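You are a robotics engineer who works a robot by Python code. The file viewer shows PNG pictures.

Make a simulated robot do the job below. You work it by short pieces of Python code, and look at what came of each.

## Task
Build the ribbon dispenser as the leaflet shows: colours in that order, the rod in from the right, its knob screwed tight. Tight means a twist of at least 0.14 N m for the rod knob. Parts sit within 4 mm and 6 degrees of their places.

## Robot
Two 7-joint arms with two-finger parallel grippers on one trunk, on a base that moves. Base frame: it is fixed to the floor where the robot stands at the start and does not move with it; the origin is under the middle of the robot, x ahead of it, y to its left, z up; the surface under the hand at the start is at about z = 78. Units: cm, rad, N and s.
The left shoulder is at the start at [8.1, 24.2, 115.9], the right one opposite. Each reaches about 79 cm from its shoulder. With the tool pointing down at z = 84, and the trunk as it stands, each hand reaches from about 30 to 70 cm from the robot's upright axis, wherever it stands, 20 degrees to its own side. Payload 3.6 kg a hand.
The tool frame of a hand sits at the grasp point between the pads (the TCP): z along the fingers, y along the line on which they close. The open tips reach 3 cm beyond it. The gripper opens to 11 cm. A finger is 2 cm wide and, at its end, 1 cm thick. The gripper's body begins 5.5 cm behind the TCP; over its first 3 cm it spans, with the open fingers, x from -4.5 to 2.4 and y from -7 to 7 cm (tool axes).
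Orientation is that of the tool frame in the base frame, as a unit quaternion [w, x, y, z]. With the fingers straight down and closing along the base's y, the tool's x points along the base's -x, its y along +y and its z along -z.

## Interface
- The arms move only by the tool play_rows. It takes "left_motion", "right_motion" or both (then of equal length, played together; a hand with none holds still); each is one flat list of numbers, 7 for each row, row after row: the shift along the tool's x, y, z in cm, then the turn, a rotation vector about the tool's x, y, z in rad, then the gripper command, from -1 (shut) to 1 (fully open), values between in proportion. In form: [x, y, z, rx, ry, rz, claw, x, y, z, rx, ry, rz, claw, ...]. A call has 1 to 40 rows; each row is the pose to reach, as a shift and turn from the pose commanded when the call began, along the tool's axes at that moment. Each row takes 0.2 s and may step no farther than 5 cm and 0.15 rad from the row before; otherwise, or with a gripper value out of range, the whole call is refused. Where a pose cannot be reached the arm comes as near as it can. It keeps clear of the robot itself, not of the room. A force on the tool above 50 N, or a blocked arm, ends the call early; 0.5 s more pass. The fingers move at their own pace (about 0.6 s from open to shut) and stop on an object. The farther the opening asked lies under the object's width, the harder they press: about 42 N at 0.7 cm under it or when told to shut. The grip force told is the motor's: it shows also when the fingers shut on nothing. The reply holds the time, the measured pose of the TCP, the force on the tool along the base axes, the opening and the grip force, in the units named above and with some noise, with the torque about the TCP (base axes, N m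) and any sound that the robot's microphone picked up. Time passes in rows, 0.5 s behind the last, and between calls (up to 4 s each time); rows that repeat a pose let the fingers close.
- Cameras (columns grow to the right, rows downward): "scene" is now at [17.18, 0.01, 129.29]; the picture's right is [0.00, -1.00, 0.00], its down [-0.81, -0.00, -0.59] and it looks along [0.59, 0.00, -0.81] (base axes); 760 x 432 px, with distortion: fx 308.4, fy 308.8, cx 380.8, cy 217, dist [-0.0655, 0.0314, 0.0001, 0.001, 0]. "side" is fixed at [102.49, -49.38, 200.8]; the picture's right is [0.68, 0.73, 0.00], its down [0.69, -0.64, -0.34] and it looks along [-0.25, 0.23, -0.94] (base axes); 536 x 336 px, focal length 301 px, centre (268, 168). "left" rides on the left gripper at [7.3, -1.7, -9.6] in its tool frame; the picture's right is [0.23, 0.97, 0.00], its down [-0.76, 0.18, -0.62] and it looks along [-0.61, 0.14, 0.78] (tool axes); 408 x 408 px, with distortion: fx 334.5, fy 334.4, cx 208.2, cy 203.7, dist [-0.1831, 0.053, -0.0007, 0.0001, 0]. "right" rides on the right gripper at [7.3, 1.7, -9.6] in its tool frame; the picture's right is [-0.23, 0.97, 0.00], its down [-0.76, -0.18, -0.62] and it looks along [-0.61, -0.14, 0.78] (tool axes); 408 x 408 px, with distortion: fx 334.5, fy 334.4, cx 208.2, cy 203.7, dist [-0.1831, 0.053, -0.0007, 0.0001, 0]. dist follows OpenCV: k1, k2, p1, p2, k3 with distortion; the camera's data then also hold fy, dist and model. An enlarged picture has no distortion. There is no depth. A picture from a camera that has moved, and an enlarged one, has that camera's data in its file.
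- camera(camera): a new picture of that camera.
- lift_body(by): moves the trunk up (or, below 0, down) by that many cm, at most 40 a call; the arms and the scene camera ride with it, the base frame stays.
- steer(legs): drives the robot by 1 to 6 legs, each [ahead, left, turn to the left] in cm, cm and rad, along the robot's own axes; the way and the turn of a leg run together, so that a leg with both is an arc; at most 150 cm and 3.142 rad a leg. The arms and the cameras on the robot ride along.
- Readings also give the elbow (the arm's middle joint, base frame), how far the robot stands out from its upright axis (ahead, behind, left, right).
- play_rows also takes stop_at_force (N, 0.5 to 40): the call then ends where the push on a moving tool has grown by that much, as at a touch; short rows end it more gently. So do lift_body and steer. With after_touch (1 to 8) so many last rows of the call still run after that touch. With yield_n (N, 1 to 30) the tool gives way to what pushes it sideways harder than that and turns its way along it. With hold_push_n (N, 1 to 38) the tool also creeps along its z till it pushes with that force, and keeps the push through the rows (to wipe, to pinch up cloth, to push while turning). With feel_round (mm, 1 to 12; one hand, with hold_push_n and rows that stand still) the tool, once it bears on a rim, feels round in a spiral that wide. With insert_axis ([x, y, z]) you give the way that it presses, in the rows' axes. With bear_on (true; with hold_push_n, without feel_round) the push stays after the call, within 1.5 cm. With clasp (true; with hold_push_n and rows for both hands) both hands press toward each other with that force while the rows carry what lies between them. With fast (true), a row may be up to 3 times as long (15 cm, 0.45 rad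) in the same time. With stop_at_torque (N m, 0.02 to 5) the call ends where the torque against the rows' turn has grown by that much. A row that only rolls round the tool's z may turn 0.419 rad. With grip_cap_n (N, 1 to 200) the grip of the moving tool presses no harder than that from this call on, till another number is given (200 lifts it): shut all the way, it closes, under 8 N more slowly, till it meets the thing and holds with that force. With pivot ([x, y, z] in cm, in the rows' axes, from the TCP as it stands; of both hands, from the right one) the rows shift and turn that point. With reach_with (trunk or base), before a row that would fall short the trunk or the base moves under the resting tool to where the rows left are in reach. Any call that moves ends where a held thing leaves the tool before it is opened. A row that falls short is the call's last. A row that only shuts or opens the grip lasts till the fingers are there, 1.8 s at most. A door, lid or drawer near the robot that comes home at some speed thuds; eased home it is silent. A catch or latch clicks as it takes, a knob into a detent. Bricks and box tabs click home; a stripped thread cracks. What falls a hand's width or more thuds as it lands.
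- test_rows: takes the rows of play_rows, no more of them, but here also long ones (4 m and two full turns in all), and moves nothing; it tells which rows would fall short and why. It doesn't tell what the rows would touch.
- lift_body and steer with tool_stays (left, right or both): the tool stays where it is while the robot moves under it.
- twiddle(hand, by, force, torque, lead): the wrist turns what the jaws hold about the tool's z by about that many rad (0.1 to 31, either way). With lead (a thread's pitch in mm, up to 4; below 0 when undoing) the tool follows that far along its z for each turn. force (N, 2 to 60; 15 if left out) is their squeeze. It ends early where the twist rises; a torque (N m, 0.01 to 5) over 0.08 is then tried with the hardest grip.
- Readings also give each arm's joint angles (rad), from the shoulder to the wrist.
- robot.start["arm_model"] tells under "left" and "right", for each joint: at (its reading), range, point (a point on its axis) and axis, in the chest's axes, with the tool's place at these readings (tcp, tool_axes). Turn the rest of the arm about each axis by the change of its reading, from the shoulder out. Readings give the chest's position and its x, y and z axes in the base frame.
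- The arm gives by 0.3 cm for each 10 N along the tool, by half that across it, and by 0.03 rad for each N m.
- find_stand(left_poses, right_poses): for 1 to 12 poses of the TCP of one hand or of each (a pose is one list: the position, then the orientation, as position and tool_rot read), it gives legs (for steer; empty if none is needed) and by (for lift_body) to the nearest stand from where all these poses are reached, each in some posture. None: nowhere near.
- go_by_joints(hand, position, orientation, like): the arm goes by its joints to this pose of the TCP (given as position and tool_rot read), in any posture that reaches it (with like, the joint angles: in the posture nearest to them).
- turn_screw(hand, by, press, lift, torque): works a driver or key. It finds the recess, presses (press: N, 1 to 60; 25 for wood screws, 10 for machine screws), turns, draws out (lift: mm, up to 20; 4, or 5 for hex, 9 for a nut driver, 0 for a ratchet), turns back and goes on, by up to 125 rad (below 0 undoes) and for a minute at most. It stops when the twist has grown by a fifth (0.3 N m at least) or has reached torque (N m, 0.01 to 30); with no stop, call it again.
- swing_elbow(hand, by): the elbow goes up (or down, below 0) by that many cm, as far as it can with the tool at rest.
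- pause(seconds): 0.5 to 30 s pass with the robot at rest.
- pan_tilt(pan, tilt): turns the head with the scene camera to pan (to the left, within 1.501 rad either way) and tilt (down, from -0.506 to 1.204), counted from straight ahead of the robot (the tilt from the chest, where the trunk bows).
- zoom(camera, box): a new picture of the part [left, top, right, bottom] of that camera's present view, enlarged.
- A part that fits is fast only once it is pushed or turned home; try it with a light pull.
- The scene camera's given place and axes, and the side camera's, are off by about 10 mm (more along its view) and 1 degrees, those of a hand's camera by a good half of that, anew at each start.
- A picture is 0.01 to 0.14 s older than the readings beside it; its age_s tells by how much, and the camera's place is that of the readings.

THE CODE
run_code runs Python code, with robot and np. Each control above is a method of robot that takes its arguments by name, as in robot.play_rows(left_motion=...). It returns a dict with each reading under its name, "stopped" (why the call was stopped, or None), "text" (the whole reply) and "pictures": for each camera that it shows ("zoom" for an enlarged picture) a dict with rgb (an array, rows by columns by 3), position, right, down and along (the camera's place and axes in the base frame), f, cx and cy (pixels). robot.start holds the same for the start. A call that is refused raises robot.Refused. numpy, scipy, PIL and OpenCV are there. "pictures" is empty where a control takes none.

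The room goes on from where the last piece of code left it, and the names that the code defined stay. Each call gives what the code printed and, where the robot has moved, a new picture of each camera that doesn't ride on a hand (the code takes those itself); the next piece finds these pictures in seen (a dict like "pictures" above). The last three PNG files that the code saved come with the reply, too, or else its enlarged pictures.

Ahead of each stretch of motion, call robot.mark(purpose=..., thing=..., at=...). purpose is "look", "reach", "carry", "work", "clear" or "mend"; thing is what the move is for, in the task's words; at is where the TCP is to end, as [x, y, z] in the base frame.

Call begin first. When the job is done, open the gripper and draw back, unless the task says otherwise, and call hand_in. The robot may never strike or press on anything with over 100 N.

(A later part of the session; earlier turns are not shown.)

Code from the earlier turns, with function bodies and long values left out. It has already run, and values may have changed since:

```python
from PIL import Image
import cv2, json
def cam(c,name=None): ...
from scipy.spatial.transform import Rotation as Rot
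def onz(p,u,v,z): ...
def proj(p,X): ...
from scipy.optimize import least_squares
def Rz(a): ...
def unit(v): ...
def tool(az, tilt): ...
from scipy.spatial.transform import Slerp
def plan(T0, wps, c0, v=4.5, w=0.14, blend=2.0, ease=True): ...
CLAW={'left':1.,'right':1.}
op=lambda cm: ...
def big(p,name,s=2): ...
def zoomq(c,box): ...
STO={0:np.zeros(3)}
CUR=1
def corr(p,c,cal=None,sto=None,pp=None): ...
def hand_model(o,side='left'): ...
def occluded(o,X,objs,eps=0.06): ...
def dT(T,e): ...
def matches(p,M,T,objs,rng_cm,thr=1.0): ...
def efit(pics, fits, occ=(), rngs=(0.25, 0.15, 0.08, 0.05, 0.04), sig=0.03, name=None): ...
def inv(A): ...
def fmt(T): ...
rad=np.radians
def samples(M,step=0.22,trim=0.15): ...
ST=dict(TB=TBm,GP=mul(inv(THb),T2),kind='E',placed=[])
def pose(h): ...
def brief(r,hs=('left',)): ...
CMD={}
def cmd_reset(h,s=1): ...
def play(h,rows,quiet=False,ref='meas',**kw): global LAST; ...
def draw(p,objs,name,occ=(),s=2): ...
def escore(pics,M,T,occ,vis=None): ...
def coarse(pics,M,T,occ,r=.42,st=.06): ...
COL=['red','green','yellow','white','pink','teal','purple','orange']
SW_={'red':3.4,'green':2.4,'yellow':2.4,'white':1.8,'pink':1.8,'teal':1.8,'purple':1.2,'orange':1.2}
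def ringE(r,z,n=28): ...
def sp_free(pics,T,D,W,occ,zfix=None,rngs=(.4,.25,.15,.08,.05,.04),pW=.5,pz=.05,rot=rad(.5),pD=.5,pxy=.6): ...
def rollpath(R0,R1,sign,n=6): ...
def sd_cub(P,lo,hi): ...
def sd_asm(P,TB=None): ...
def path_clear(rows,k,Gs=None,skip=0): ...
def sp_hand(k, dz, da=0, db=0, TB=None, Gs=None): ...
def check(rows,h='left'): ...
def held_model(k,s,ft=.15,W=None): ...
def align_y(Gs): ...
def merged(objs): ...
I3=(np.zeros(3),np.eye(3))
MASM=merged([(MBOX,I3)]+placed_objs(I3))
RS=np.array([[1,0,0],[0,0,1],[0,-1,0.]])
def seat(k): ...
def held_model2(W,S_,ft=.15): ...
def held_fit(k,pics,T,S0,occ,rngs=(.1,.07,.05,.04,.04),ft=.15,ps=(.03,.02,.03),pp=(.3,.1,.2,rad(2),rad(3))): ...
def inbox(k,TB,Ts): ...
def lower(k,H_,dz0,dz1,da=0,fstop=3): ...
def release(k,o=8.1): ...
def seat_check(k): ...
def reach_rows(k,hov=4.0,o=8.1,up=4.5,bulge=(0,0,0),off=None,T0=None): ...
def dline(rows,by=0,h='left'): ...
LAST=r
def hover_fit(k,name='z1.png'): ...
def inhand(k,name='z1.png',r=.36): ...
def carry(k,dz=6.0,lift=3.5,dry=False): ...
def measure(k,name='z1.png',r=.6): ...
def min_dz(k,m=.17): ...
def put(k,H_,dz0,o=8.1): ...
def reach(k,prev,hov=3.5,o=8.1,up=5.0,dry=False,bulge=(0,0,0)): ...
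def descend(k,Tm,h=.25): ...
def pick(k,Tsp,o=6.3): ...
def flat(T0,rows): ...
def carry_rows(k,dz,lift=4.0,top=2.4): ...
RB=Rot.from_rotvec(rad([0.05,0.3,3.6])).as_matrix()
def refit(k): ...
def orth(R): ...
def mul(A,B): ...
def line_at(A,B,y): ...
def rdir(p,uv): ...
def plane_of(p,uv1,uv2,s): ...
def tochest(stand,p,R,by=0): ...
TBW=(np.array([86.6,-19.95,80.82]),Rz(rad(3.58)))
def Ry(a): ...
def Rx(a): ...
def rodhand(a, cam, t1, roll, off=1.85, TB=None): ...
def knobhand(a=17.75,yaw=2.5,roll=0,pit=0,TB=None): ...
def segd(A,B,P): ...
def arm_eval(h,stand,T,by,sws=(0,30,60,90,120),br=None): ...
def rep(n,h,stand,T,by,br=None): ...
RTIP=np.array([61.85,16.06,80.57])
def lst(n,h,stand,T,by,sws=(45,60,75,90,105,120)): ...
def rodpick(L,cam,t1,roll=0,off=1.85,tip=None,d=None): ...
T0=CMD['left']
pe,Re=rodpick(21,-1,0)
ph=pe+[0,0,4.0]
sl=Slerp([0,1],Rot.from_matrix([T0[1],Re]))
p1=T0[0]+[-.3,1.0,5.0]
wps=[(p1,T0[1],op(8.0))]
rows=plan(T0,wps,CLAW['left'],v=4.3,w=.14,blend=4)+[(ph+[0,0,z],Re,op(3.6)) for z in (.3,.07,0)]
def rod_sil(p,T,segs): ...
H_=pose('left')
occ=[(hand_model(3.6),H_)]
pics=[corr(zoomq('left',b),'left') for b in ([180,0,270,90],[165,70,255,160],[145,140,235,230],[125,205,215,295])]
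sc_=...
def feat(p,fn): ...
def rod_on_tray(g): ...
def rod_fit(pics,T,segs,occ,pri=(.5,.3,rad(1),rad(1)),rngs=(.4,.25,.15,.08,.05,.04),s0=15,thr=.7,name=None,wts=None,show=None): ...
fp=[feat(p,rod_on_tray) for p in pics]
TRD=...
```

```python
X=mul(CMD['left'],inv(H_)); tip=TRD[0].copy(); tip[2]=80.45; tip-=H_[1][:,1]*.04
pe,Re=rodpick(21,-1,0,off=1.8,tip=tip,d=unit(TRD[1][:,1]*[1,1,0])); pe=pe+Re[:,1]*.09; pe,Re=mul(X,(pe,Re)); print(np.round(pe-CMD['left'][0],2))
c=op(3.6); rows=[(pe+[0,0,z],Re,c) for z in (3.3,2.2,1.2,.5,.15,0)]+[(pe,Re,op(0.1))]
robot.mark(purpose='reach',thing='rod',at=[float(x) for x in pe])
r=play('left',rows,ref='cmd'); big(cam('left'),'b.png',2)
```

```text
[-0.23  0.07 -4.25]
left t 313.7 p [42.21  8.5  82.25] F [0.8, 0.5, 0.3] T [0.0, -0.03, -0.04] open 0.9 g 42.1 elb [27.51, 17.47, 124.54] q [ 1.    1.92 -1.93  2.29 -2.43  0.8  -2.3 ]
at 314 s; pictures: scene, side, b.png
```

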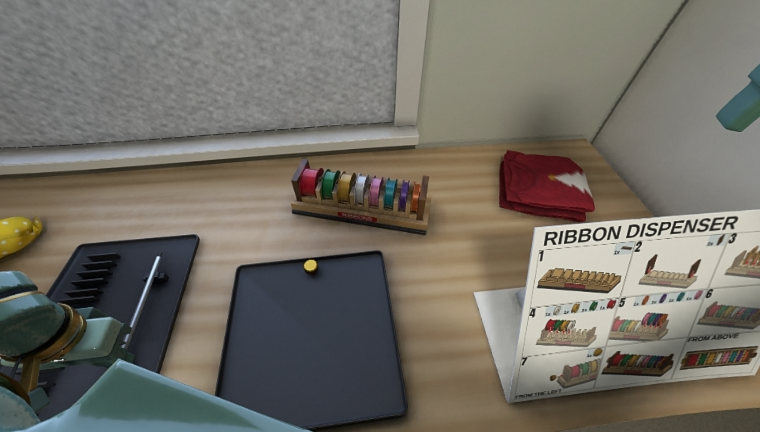

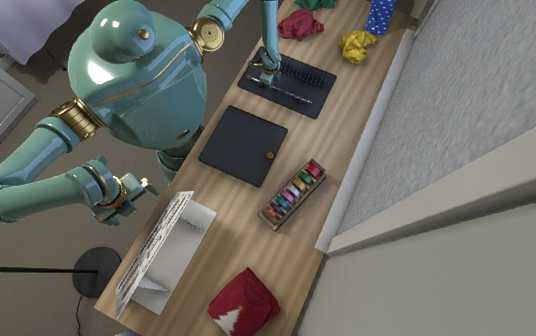

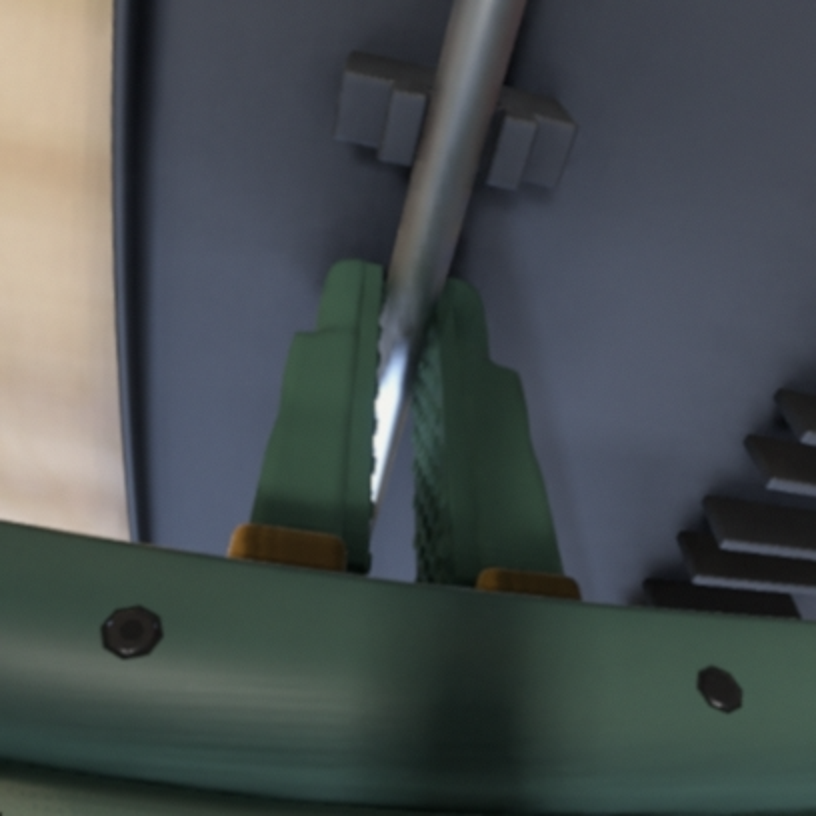

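```python
ST['GR']=(np.array([-21,-.08,1.8]),tool(-90,0).T)   # rod frame (y to the tip) in the hand
def rodpts(T,G=None):
    Tr=mul(T,G or ST['GR']); return np.array([[0,-s,0] for s in np.linspace(0,32.3,34)])@Tr[1].T+Tr[0]
DH=rad(-22); bx=np.array([*LAST['robot x, y, heading'][:2],0])
pB,RB_=rodhand(-39.5,-1,0,18); pB=pB+[0,0,10.5]; pS=bx+Rz(-DH)@(pB-bx); RS_=Rz(-DH)@RB_
T0=CMD['left']; c=CLAW['left']; sl=Slerp([0,1],Rot.from_matrix([T0[1],RS_])); p1=T0[0]+[0,0,4]
wps=[(p1,T0[1],c)]
for s,z in ((.2,91),(.45,95.5),(.75,97),(1,pS[2])): wps.append((np.array([*(p1[:2]+(pS[:2]-p1[:2])*s),z]),sl(s).as_matrix(),c))
rows=[(T0[0]+[0,0,.25],T0[1],c),(T0[0]+[0,0,.9],T0[1],c)]; rows+=plan(rows[-1][:2],wps,c,v=3.2,w=.09,blend=4)+[(pS,RS_,c)]
print(np.round(pS,1),' '.join('%.1f'%(sd_asm(rodpts(r_[:2])).min()-.5) for r_ in rows)); print(dline(rows)); print(np.round(rodpts(rows[0][:2])[[0,-1]],1),np.round(rodpts(rows[-1][:2])[[0,-1]],1))
if check(rows):
    robot.mark(purpose='carry',thing='rod',at=[float(x) for x in rodhand(-36.5,-1,0,18)[0]])
    r=play('left',rows,ref='cmd'); big(cam('left'),'b.png',2)
```

```text
[ 92.4 -34.4  96.2] 28.0 28.0 27.8 27.0 25.8 24.6 23.6 22.6 21.3 19.7 18.1 16.4 14.9 13.3 11.9 10.6 9.7 9.1 8.5 7.2 6.9 6.8 6.8 6.8 6.7 6.6 6.6
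30 29 29 27 26 25 24 24 24 25 26 27 28 30 32 34 37 39 42 44 47 50 53 56 58 59 59
[[61.7 16.2 80.6]
 [31.6  4.4 80.6]] [[ 83.9 -15.2  94.5]
 [ 97.8 -44.4  94.5]]
27 every row is in reach
left t 319.3 p [ 92.56 -34.53  96.37] F [-0.5, -0.5, -0.1] T [0.0, -0.02, 0.01] open 0.9 g 41.8 elb [63.64, -19.92, 116.74] q [ 1.58 -0.1  -1.52  0.61 -2.49  1.66 -0.85]
at 319 s; pictures: scene, side, b.png
```

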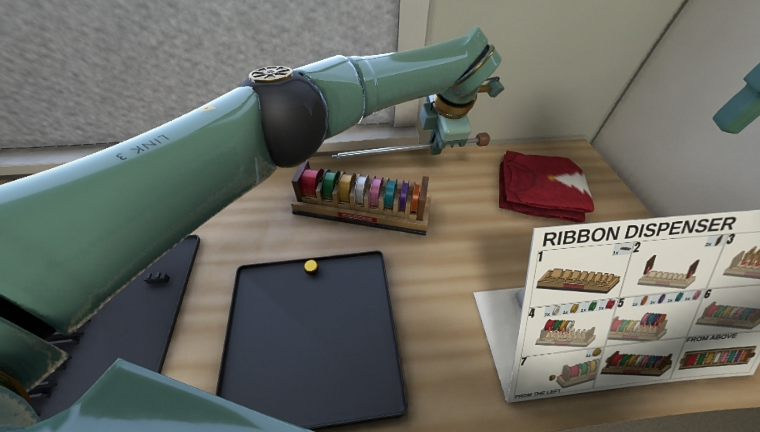

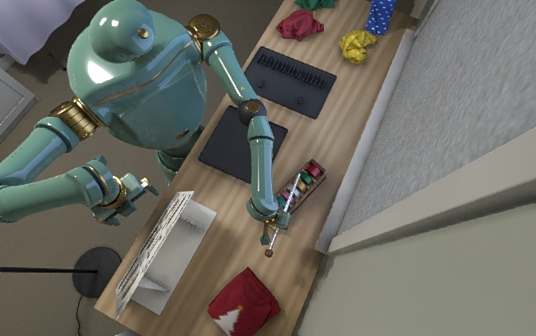

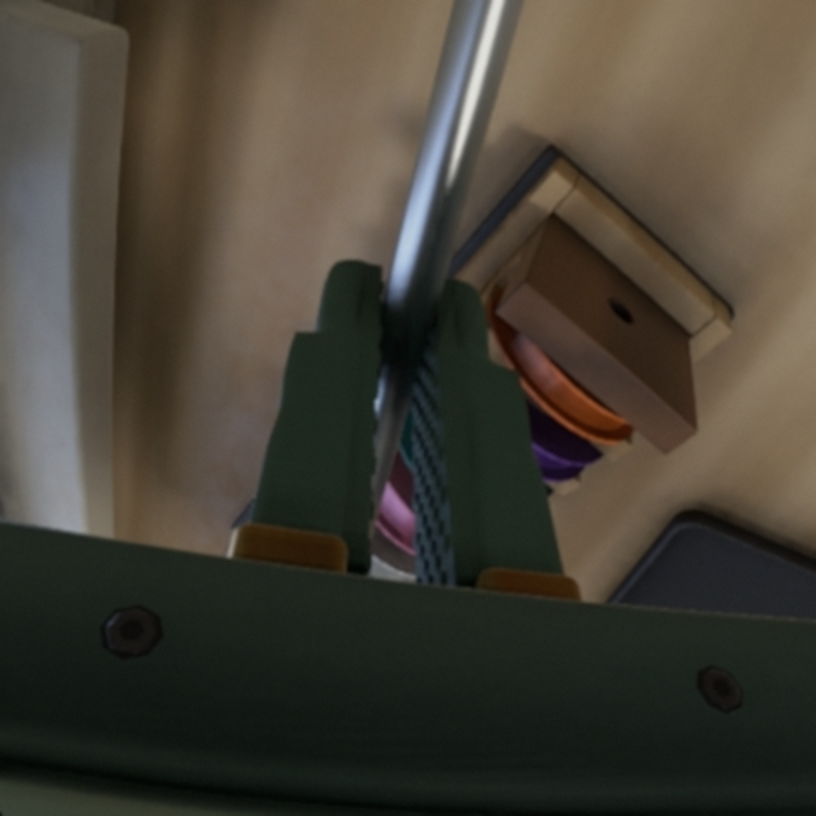

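```python
H_=pose('left'); occ=[(hand_model(.9),H_)]
pics=[corr(zoomq('left',b),'left') for b in ([235,60,335,160],[280,110,380,210],[250,150,350,250])]
oth=lambda TB:[(held_model2(SW_[j],np.array([1,1,1+.1/SW_[j]])),mul(TB,seat(j))) for j in ST['sp']]
TB=coarse(pics,MASM,(np.array([86.45,-20.,80.78]),RB),occ+oth(TBW),r=.7,st=.1)
TB,=efit(pics,[(MASM,TB,[.4,.4,.4,rad(.3),rad(.3),rad(.5)])],occ=occ+oth(TB),rngs=(.2,.12,.08,.05,.04),name='a.png'); print(fmt(TB)); TBh=TB
ph=corr(zoomq('left',[295,140,327,172]),'left'); big(ph,'b.png',2)
Mhole=dict(H=[],E=np.array(ringE(.625,0)))
Th=mul(TB,(np.array([0,-14.5,3.1]),RS))
Th2,=efit([ph],[(Mhole,Th,[.2,.2,.01,1e-4,1e-4,1e-4])],rngs=(.2,.1,.06,.04)); print('hole in box',np.round(mul(inv(TB),Th2)[0],3)); draw(ph,[(Mhole,Th2)],'b.png')
pl=corr(cam('left'),'left')
for uv in ((127,40),(122,200),(116,400),(113,520)):
    P=onz(pl,uv[0]/2,uv[1]/2,82.6); print(np.round(P,1),round(P[:2]@[.927,.375],2),end=' | ')
for uv in ((78,40),(75,200),(80,400),(84,520)):
    P=onz(pl,uv[0]/2,uv[1]/2,85.0); print(np.round(P,1),round(P[:2]@[.927,.375],2),end=' | ')
```

```text
coarse [1937.58   -0.3     0.2 ]
 fit 0 n 460 med 0.008 shift [-0.05  0.01 -0.41] rot [-0.7  -0.08  0.04]
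[ 86.49 -19.7   80.56] rot [-0.65  0.2   3.64]
 fit 0 n 265 med 0.005 shift [-0.03 -0.04 -0.  ] rot [-0. -0. -0.]
hole in box [ -0.03 -14.5    3.14]
[107.2 -28.6  82.6] 88.64 | [104.5 -22.6  82.6] 88.4 | [100.3 -12.   82.6] 88.5 | [96.8 -2.3 82.6] 88.89 | [107.5 -28.7  85. ] 88.9 | [105.2 -23.   85. ] 88.88 | [101.2 -13.2  85. ] 88.86 | [97.9 -4.4 85. ] 89.13 |
at 319 s; pictures: b.png
```

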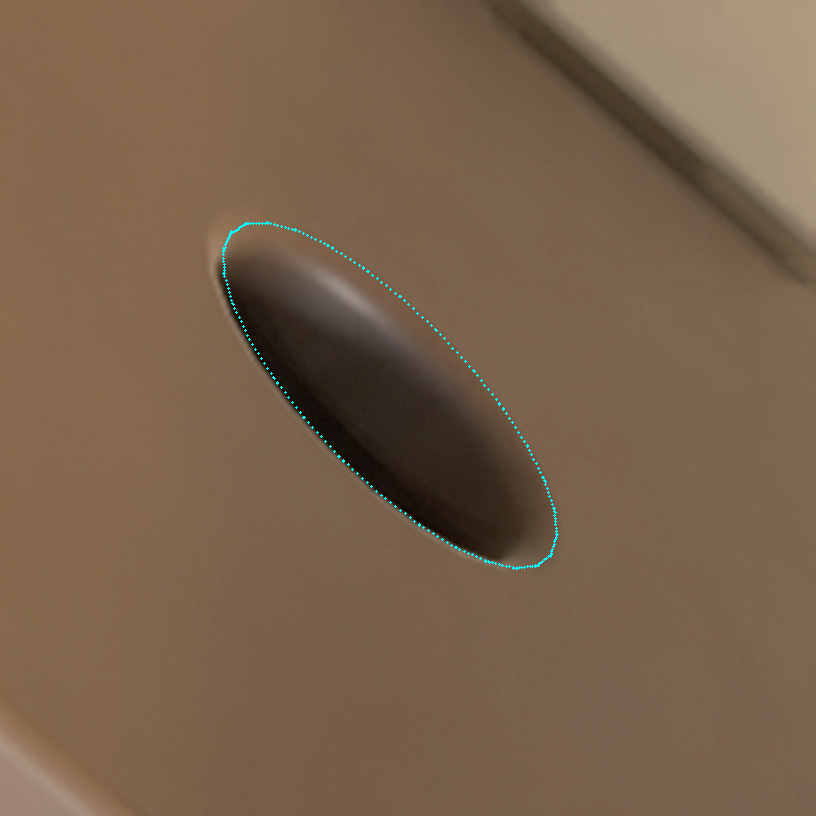

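```python
robot.mark(purpose='carry',thing='rod',at=[float(x) for x in rodhand(-36.5,-1,0,18)[0]])
r=robot.steer(legs=[[0,0,float(rad(-23.5))]]); LAST=r; brief(r,('left','right')); print(r['robot x, y, heading'])
cmd_reset('left'); P=rodpts(CMD['left']); print('rod ends',np.round(P[[0,-1]],1),'clear after lowering',sd_asm(P-[0,0,5.8]).min()-.5)
if sd_asm(P-[0,0,5.8]).min()>2.5 and not r['stopped']:
    r=robot.lift_body(by=-5.8); LAST=r; brief(r,('left','right')); print(r['chest position'],r['chest axes'],r['robot x, y, heading']); cmd_reset('left'); cmd_reset('right')
print(STO,CUR)
```

```text
left t 321.0 p [ 88.15 -60.99  96.11] F [0.0, -0.2, -0.6] T [0.0, 0.05, 0.0] open 0.9 g 42.1 elb [67.79, -36.02, 116.75] q [ 1.57 -0.09 -1.52  0.62 -2.49  1.66 -0.85]
right t 321.0 p [ 52.67 -76.21 123.82] F [0.3, -0.2, -0.6] T [-0.01, -0.02, -0.03] open 11.0 g 0.1 elb [28.41, -89.14, 134.25] q [ 2.4   0.88 -1.72  1.85 -1.87  2.29 -2.96]
[25.73, -37.03, -0.44]
rod ends [[ 87.8 -39.9  94.5]
 [ 89.  -72.1  94.6]] clear after lowering 5.117770104260652
left t 322.3 p [ 87.99 -60.93  90.55] F [0.7, -0.5, -1.1] T [-0.03, 0.02, 0.01] open 0.9 g 41.9 elb [70.93, -34.77, 114.09] q [ 1.76 -0.01 -1.84  0.84 -2.15  1.55 -0.65]
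right t 322.3 p [ 52.62 -76.19 118.01] F [0.9, 0.3, -0.9] T [-0.02, -0.01, -0.01] open 11.0 g 0.0 elb [29.01, -90.16, 128.45] q [ 2.48  0.91 -1.7   1.92 -1.84  2.3  -2.92]
[31.97, -39.88, 114.74] [[0.8912, -0.4146, -0.1842], [0.4218, 0.9067, 0.0001], [0.167, -0.0778, 0.9829]] [25.73, -37.03, -0.44]
{0: array([ 0.18, -0.17,  0.  ])} 1
at 322 s; pictures: scene, side
```

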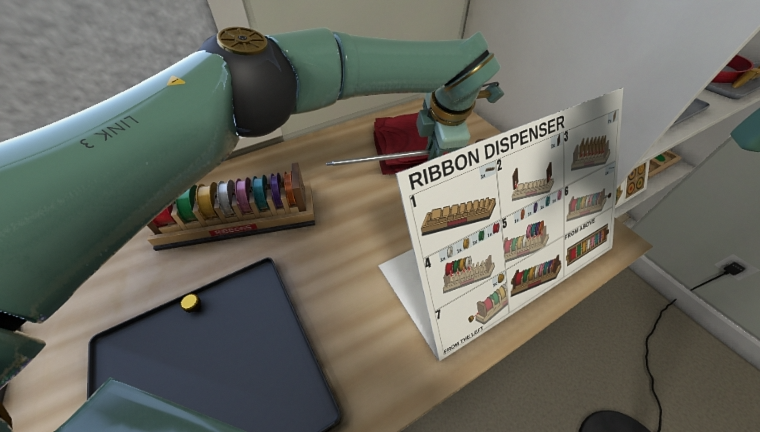

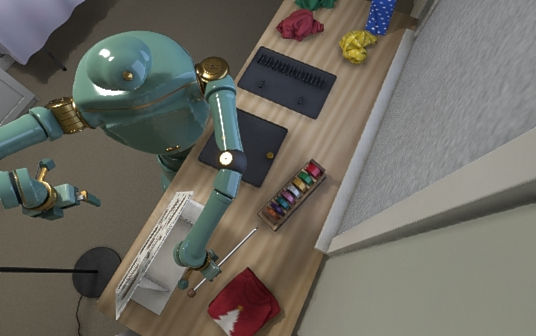

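```python
SPO=[(held_model2(SW_[j],np.array([1,1,1+.1/SW_[j]])),mul((np.array([0,0,-.08]),np.eye(3)),seat(j))) for j in COL]
MOCC=merged(SPO); MOCC['E']=np.zeros((0,2,3))
def zat(c,P,w,h=None):
    p0=corr(cam(c),c); u,v=proj(p0,P)[0]; H,W=p0['rgb'].shape[:2]; h=h or w*H/W; u=np.clip(u,w/2,W-w/2); v=np.clip(v,h/2,H-h/2)
    return corr(zoomq(c,[u-w/2,v-h/2,u+w/2,v+h/2]),c)
def bpt(TB,b,a,z): return TB[0]+TB[1]@np.array([b,a,z],float)
def loc(c,TB,As=(-12,-4,5),w=None,r=1.0,name=None,occ=()):
    w=w or dict(scene=110,side=70)[c]; ps=[zat(c,bpt(TB,0,a,2),w) for a in As]
    if r: TB=coarse(ps,MASM,TB,[(MOCC,TB)]+list(occ),r=r,st=.125)
    TB,=efit(ps,[(MASM,TB,[.5,.5,.5,rad(.3),rad(.3),rad(.7)])],occ=[(MOCC,TB)]+list(occ),rngs=(.3,.2,.12,.08,.06))
    if name: draw(zat(c,bpt(TB,0,-8,2),w*1.5),[(MASM,TB)],name,occ=[(MOCC,TB)],s=2 if c=='scene' else 3)
    print(c,fmt(TB)); return TB
TBc=loc('scene',TBW,r=1.25,name='a.png'); TBs_=loc('side',TBW,As=(-10,0,10),r=.6,name='b.png')
```

```text
coarse [11933.68    -0.12     0.12]
 fit 0 n 2742 med 0.012 shift [-0.29 -0.05  0.22] rot [ 0.19  0.46 -0.01]
scene [ 86.24 -19.88  80.96] rot [0.18 0.47 3.57]
 coarse [17162.53     0.15    -0.1 ]
 fit 0 n 3769 med 0.021 shift [ 0.09 -0.13  0.73] rot [-0.46  0.22  0.24]
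side [ 86.73 -19.9   81.58] rot [-0.46  0.21  3.82]
at 322 s; pictures: a.png, b.png
```

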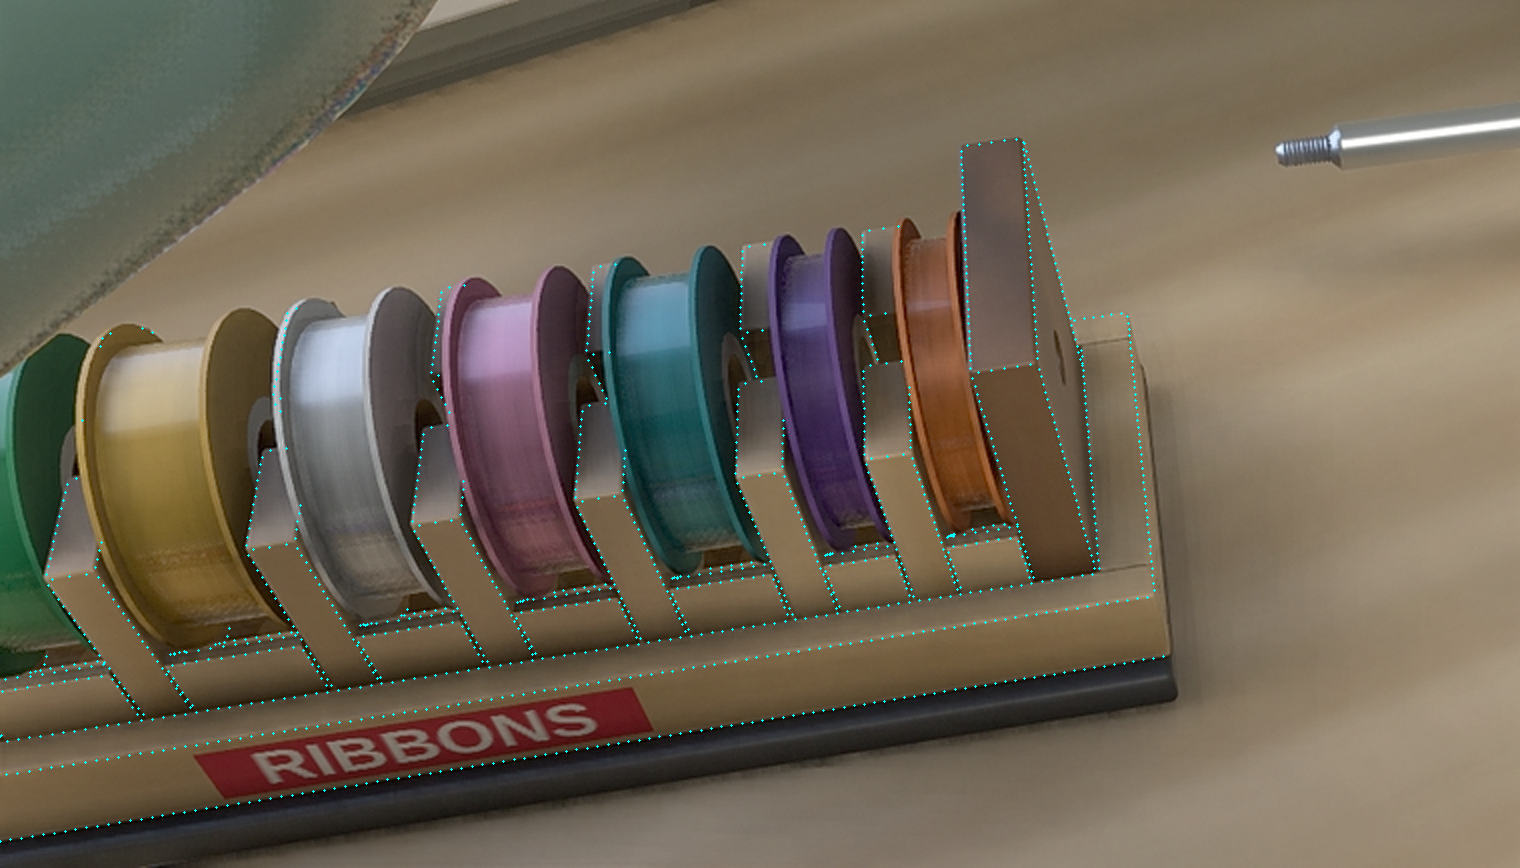

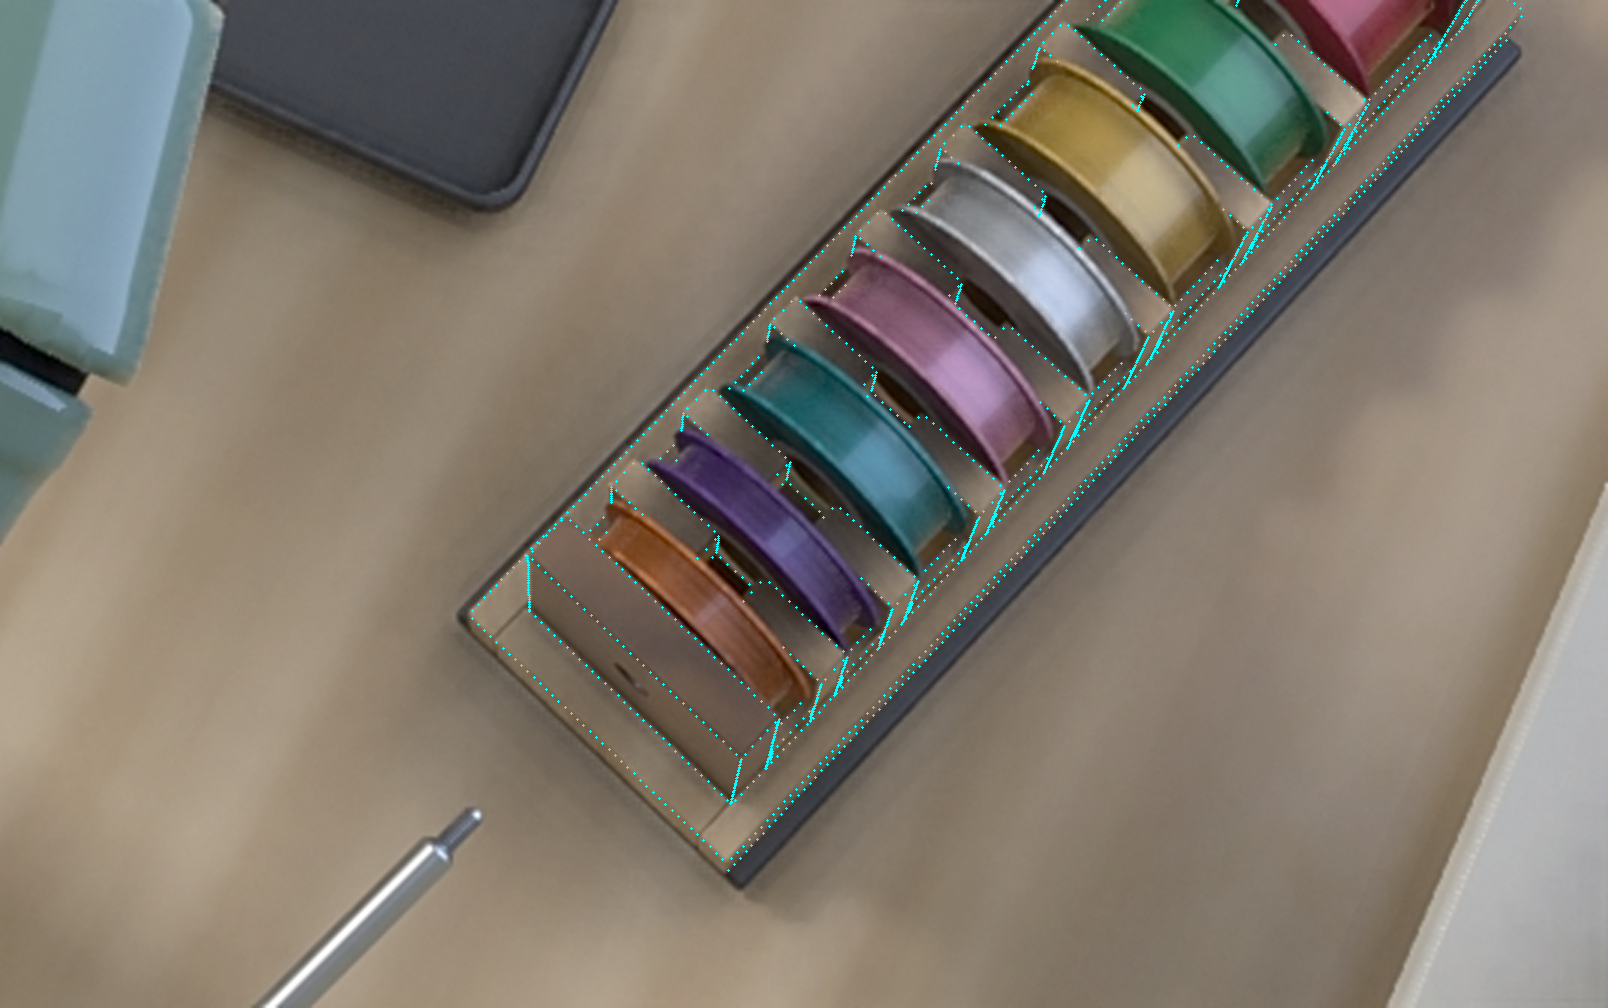

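```python
def inboxcam(p,TB):
    q={k:v for k,v in p.items() if not k.startswith('_')}; Q=TB[1].T; q['position']=Q@(np.array(p['position'])-TB[0])
    for k in ('right','down','along'): q[k]=Q@np.array(p[k])
    return q
def rod_pics(Tr,ss=(2,9,16),ws=(60,40)):
    out=[]
    for c,TB,w in (('scene',TBc,ws[0]),('side',TBs_,ws[1])):
        for s in ss: out.append(inboxcam(zat(c,mul(TB,mul(Tr,(np.array([0,-s,0.]),np.eye(3))))[0],w),TB))
    return out
def rod_show(pics,T,name,segs=((0,1.05,.3),(1.2,19,.5)),occ=()):
    ims=[]
    for p in pics:
        im=cv2.resize((255*(p['rgb']/255.)**.7).astype(np.uint8),None,fx=550/p['rgb'].shape[1],fy=550/p['rgb'].shape[1],interpolation=cv2.INTER_CUBIC); k=550/p['rgb'].shape[1]
        X,_=samples(rod_sil(p,T,segs)); W=X@T[1].T+T[0]; W=W[~occluded(np.array(p['position']),W,list(occ))]
        for u,v in (proj(p,W[::2])+.5)*k:
            if abs(u)<1e4 and abs(v)<1e4: cv2.circle(im,(int(u),int(v)),1,(0,255,255),-1)
        u,v=(proj(p,T[0])[0]+.5)*k
        if abs(u)<1e4: cv2.circle(im,(int(u),int(v)),2,(255,0,0),-1)
        ims.append(im)
    n=len(ims)//2; Image.fromarray(np.vstack([np.hstack(ims[:n]),np.hstack(ims[n:])])).save(name)
def rod_str(T): d=T[1][:,1]; return 'tip b %.2f a %.2f z %.2f | yaw %.2f pitch %.2f'%(T[0][0],T[0][1],T[0][2]-3.1,-np.degrees(d[0]),np.degrees(d[2]))
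Tr=mul(inv(TBc),mul(CMD['left'],ST['GR'])); d=Tr[1][:,1]; xx=unit(np.cross(d,[0,0,1])); Tr=(Tr[0],np.stack([xx,d,np.cross(xx,d)],1)); print(rod_str(Tr))
RP=rod_pics(Tr); rod_show(RP,Tr,'a.png')
```

```text
tip b 0.14 a -20.02 z 4.85 | yaw -1.52 pitch -0.49
at 322 s; pictures: a.png
```

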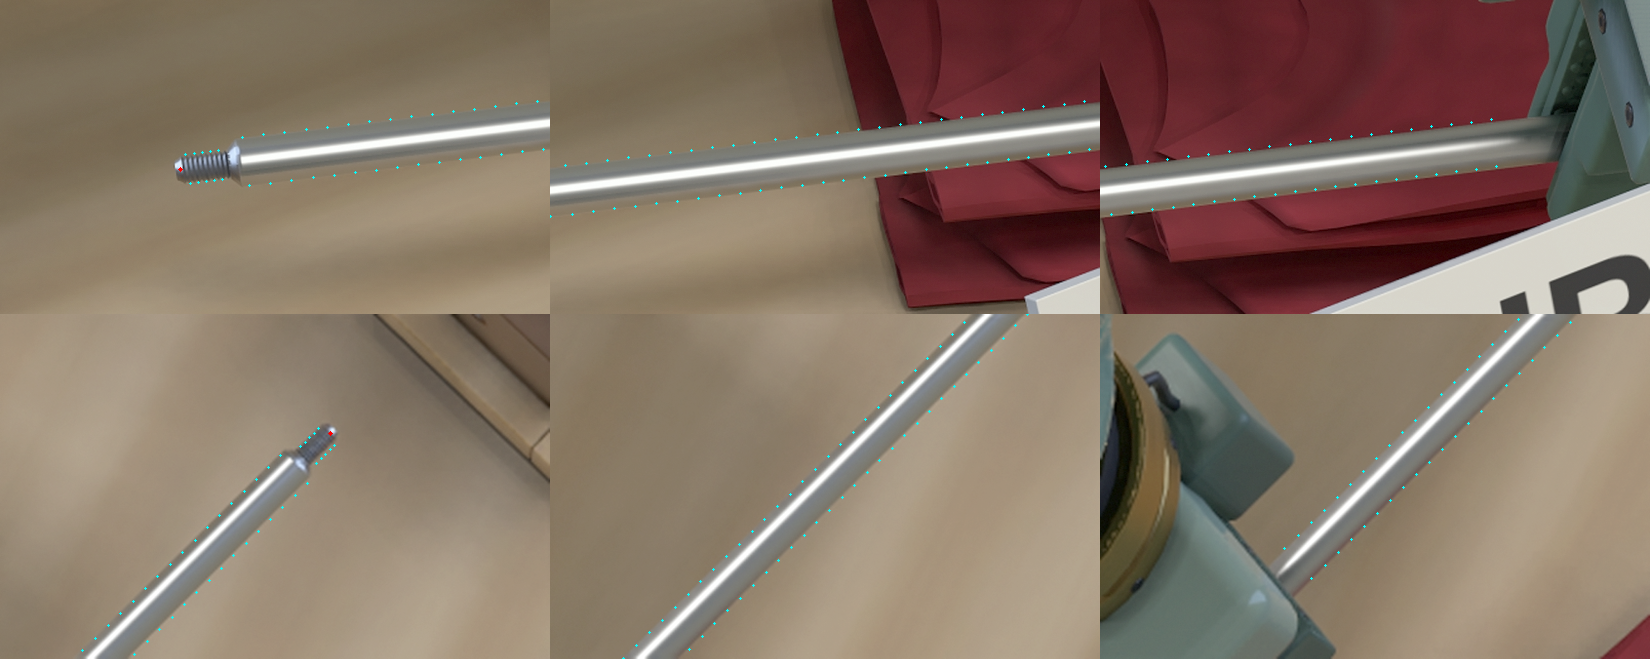

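```python
SEG=[(.15,1.0,.3),(1.3,19,.5)]
Tr=rod_fit(RP,dT(Tr,np.array([0,.1,0,0,0,0])),SEG,[],pri=(.3,.3,rad(.7),rad(.7)),rngs=(.1,.08,.06,.05),s0=8,thr=.5); print(rod_str(Tr))
def rod_target(a,b=0,z=0,yaw=0,pitch=0): return (np.array([b,a,3.1+z]),Rz(rad(yaw))@Rx(pitch))
def rod_move(Tr,Tt):
    # hand pose (command frame) that takes the rod from its measured pose Tr to Tt (both in the box frame)
    Hb=mul(inv(TBc),CMD['left']); Hb=(Hb[0]+Tr[0]-mul(Hb,ST['GR'])[0],Hb[1]); return mul(CMD['left'],mul(inv(Hb),mul(mul(Tt,inv(Tr)),Hb)))
pe,Re=rod_move(Tr,rod_target(-15.5,z=.03)); c=CLAW['left']; ua=TBc[1][:,1]
rows=plan(CMD['left'],[(pe-ua*.9+[0,0,.3],Re,c)],c,v=2.0)+[(pe-ua*x,Re,c) for x in (.4,.1,0)]
print(dline(rows))
if check(rows):
    r=play('left',rows,ref='cmd')
    TBc=loc('scene',TBc,r=0); Tr=rod_target(-15.5,z=.03); RP=rod_pics(Tr,ss=(1,8,14),ws=(50,34)); OC=[(MASM,I3)]
    Tr=rod_fit(RP,Tr,SEG,OC,pri=(.3,.3,rad(.7),rad(.7)),rngs=(.15,.1,.08,.06,.05),s0=8,thr=.5); print(rod_str(Tr)); rod_show(RP,Tr,'a.png',occ=OC)
```

```text
rod n 522 med 0.009 dx,dz [-0.03  0.  ] yaw,pitch [0.18 0.43]
tip b 0.09 a -19.92 z 4.91 | yaw -1.33 pitch -0.06
57 56 56 56 56 55 55 55
8 every row is in reach
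left t 324.4 p [ 88.14 -56.54  85.47] F [0.2, -0.1, -0.9] T [0.01, -0.01, -0.02] open 0.9 g 41.6 elb [72.93, -30.63, 111.76] q [ 1.7   0.14 -1.87  1.05 -2.22  1.46 -0.49]
 fit 0 n 2717 med 0.012 shift [ 0.03 -0.01 -0.02] rot [0.04 0.02 0.02]
scene [ 86.27 -19.89  80.94] rot [0.22 0.49 3.58]
 rod n 473 med 0.010 dx,dz [ 0.09 -0.2 ] yaw,pitch [-0.02 -0.19]
tip b 0.09 a -15.50 z -0.20 | yaw -0.02 pitch -0.19
at 324 s; pictures: scene, side, a.png
```

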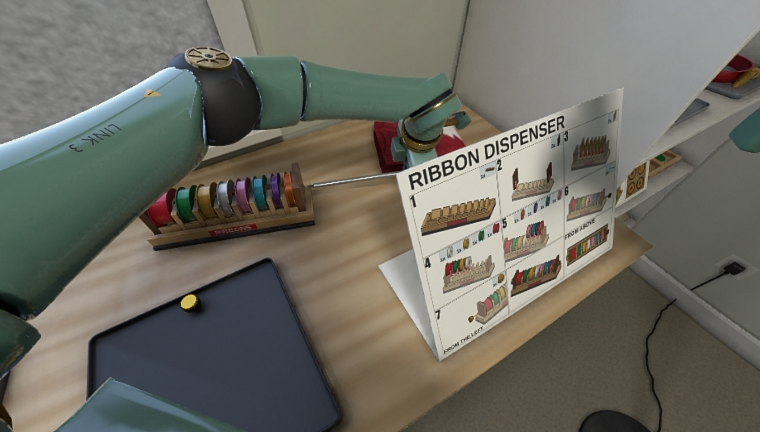

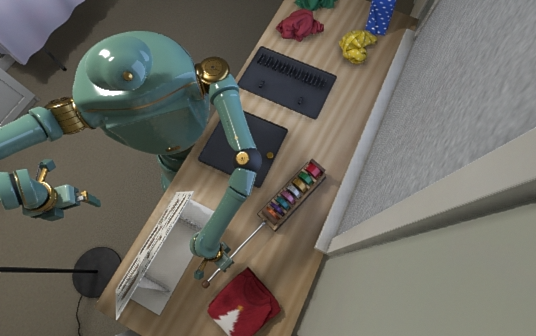

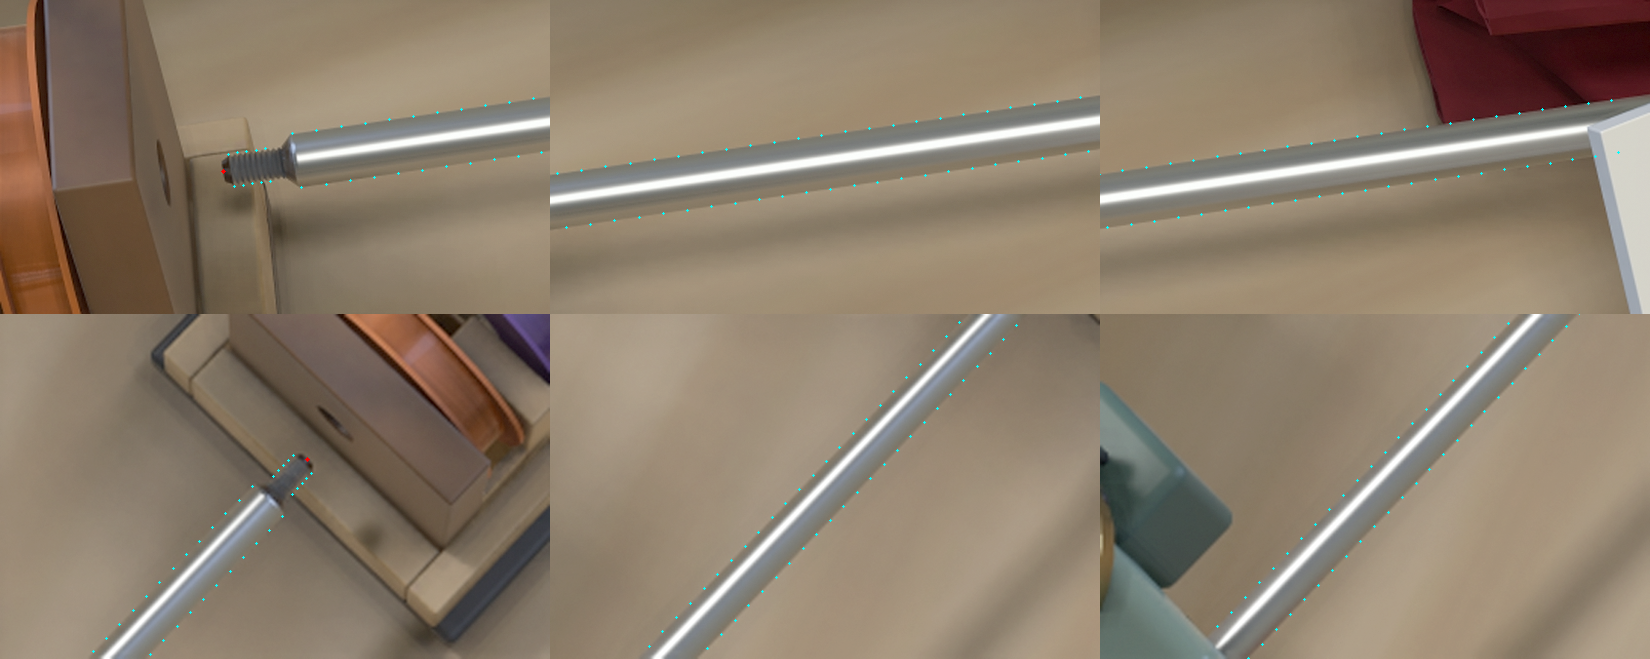

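```python
ims=[]
for c,TB,w in (('scene',TBc,28),('side',TBs_,20)):
    p=inboxcam(zat(c,bpt(TB,0,-15.6,3.1),w),TB); k=800/p['rgb'].shape[1]; im=cv2.resize((255*(p['rgb']/255.)**.7).astype(np.uint8),None,fx=k,fy=k,interpolation=cv2.INTER_CUBIC); im0=im.copy()
    W=np.array(ringE(.6,0))[:,0]@RS.T+[0,-14.5,3.1]
    for u,v in (proj(p,W)+.5)*k: cv2.circle(im,(int(u),int(v)),1,(255,0,255),-1)
    X,_=samples(rod_sil(p,Tr,SEG),step=.1); W=X@Tr[1].T+Tr[0]
    for u,v in (proj(p,W)+.5)*k:
        if abs(u)<1e4: cv2.circle(im,(int(u),int(v)),1,(0,255,255),-1)
    for u,v in (proj(p,np.array([[0,a,3.1] for a in np.arange(-18,-14.4,.1)]))+.5)*k: cv2.circle(im,(int(u),int(v)),1,(255,0,0),-1)
    ims.append(np.hstack([im0,im]))
Image.fromarray(np.vstack(ims)).save('a.png')
```

```text
at 324 s; pictures: a.png
```

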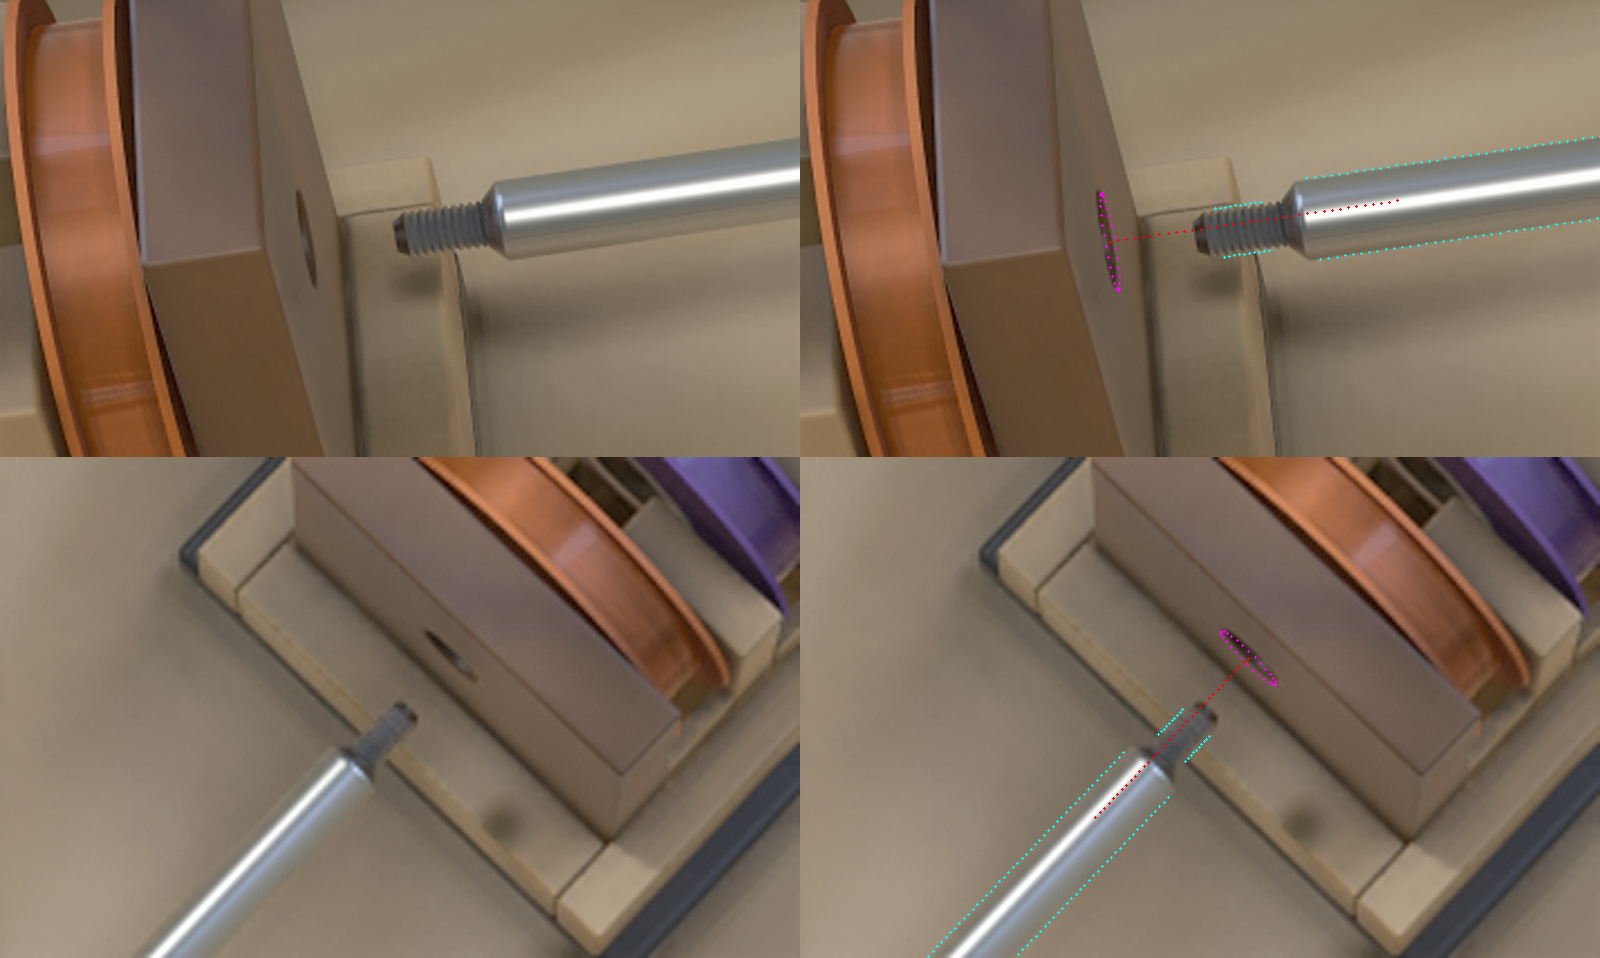

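```python
p0,R0=rod_move(Tr,rod_target(-15.5,z=.02,pitch=.1)); ua=np.array([-np.sin(rad(3.58)),np.cos(rad(3.58)),.001]); c=CLAW['left']
ds=[.25,.6]+list(np.linspace(.6,19.7,40)[1:])+[20.0,20.1]
rows=[(p0+ua*x,R0,c) for x in ds]; rows=rows[:2]+rows[3:-2:2]+rows[-2:]
print(dline(rows))
if check(rows):
    robot.mark(purpose='work',thing='rod',at=[float(x) for x in rows[-1][0]])
    r=play('left',rows,ref='cmd',stop_at_force=4); print('advanced',(CMD['left'][0]-p0)@ua)
    big(cam('left'),'b.png',2); big(zoomq('scene',[190,140,370,240]),'a.png',2)
```

```text
55 55 54 53 53 52 51 51 50 49 49 48 47 47 46 46 45 45 44 44 43 43 43
23 every row is in reach
left t 333.6 p [ 86.82 -36.55  85.8 ] F [1.6, 0.7, -0.2] T [-0.01, -0.04, -0.06] open 0.9 g 42.2 elb [74.57, -10.72, 114.49] q [ 1.8   0.78 -1.97  1.78 -2.37  1.42 -0.36]
advanced 20.08112865992615
at 334 s; pictures: scene, side, b.png, a.png
```

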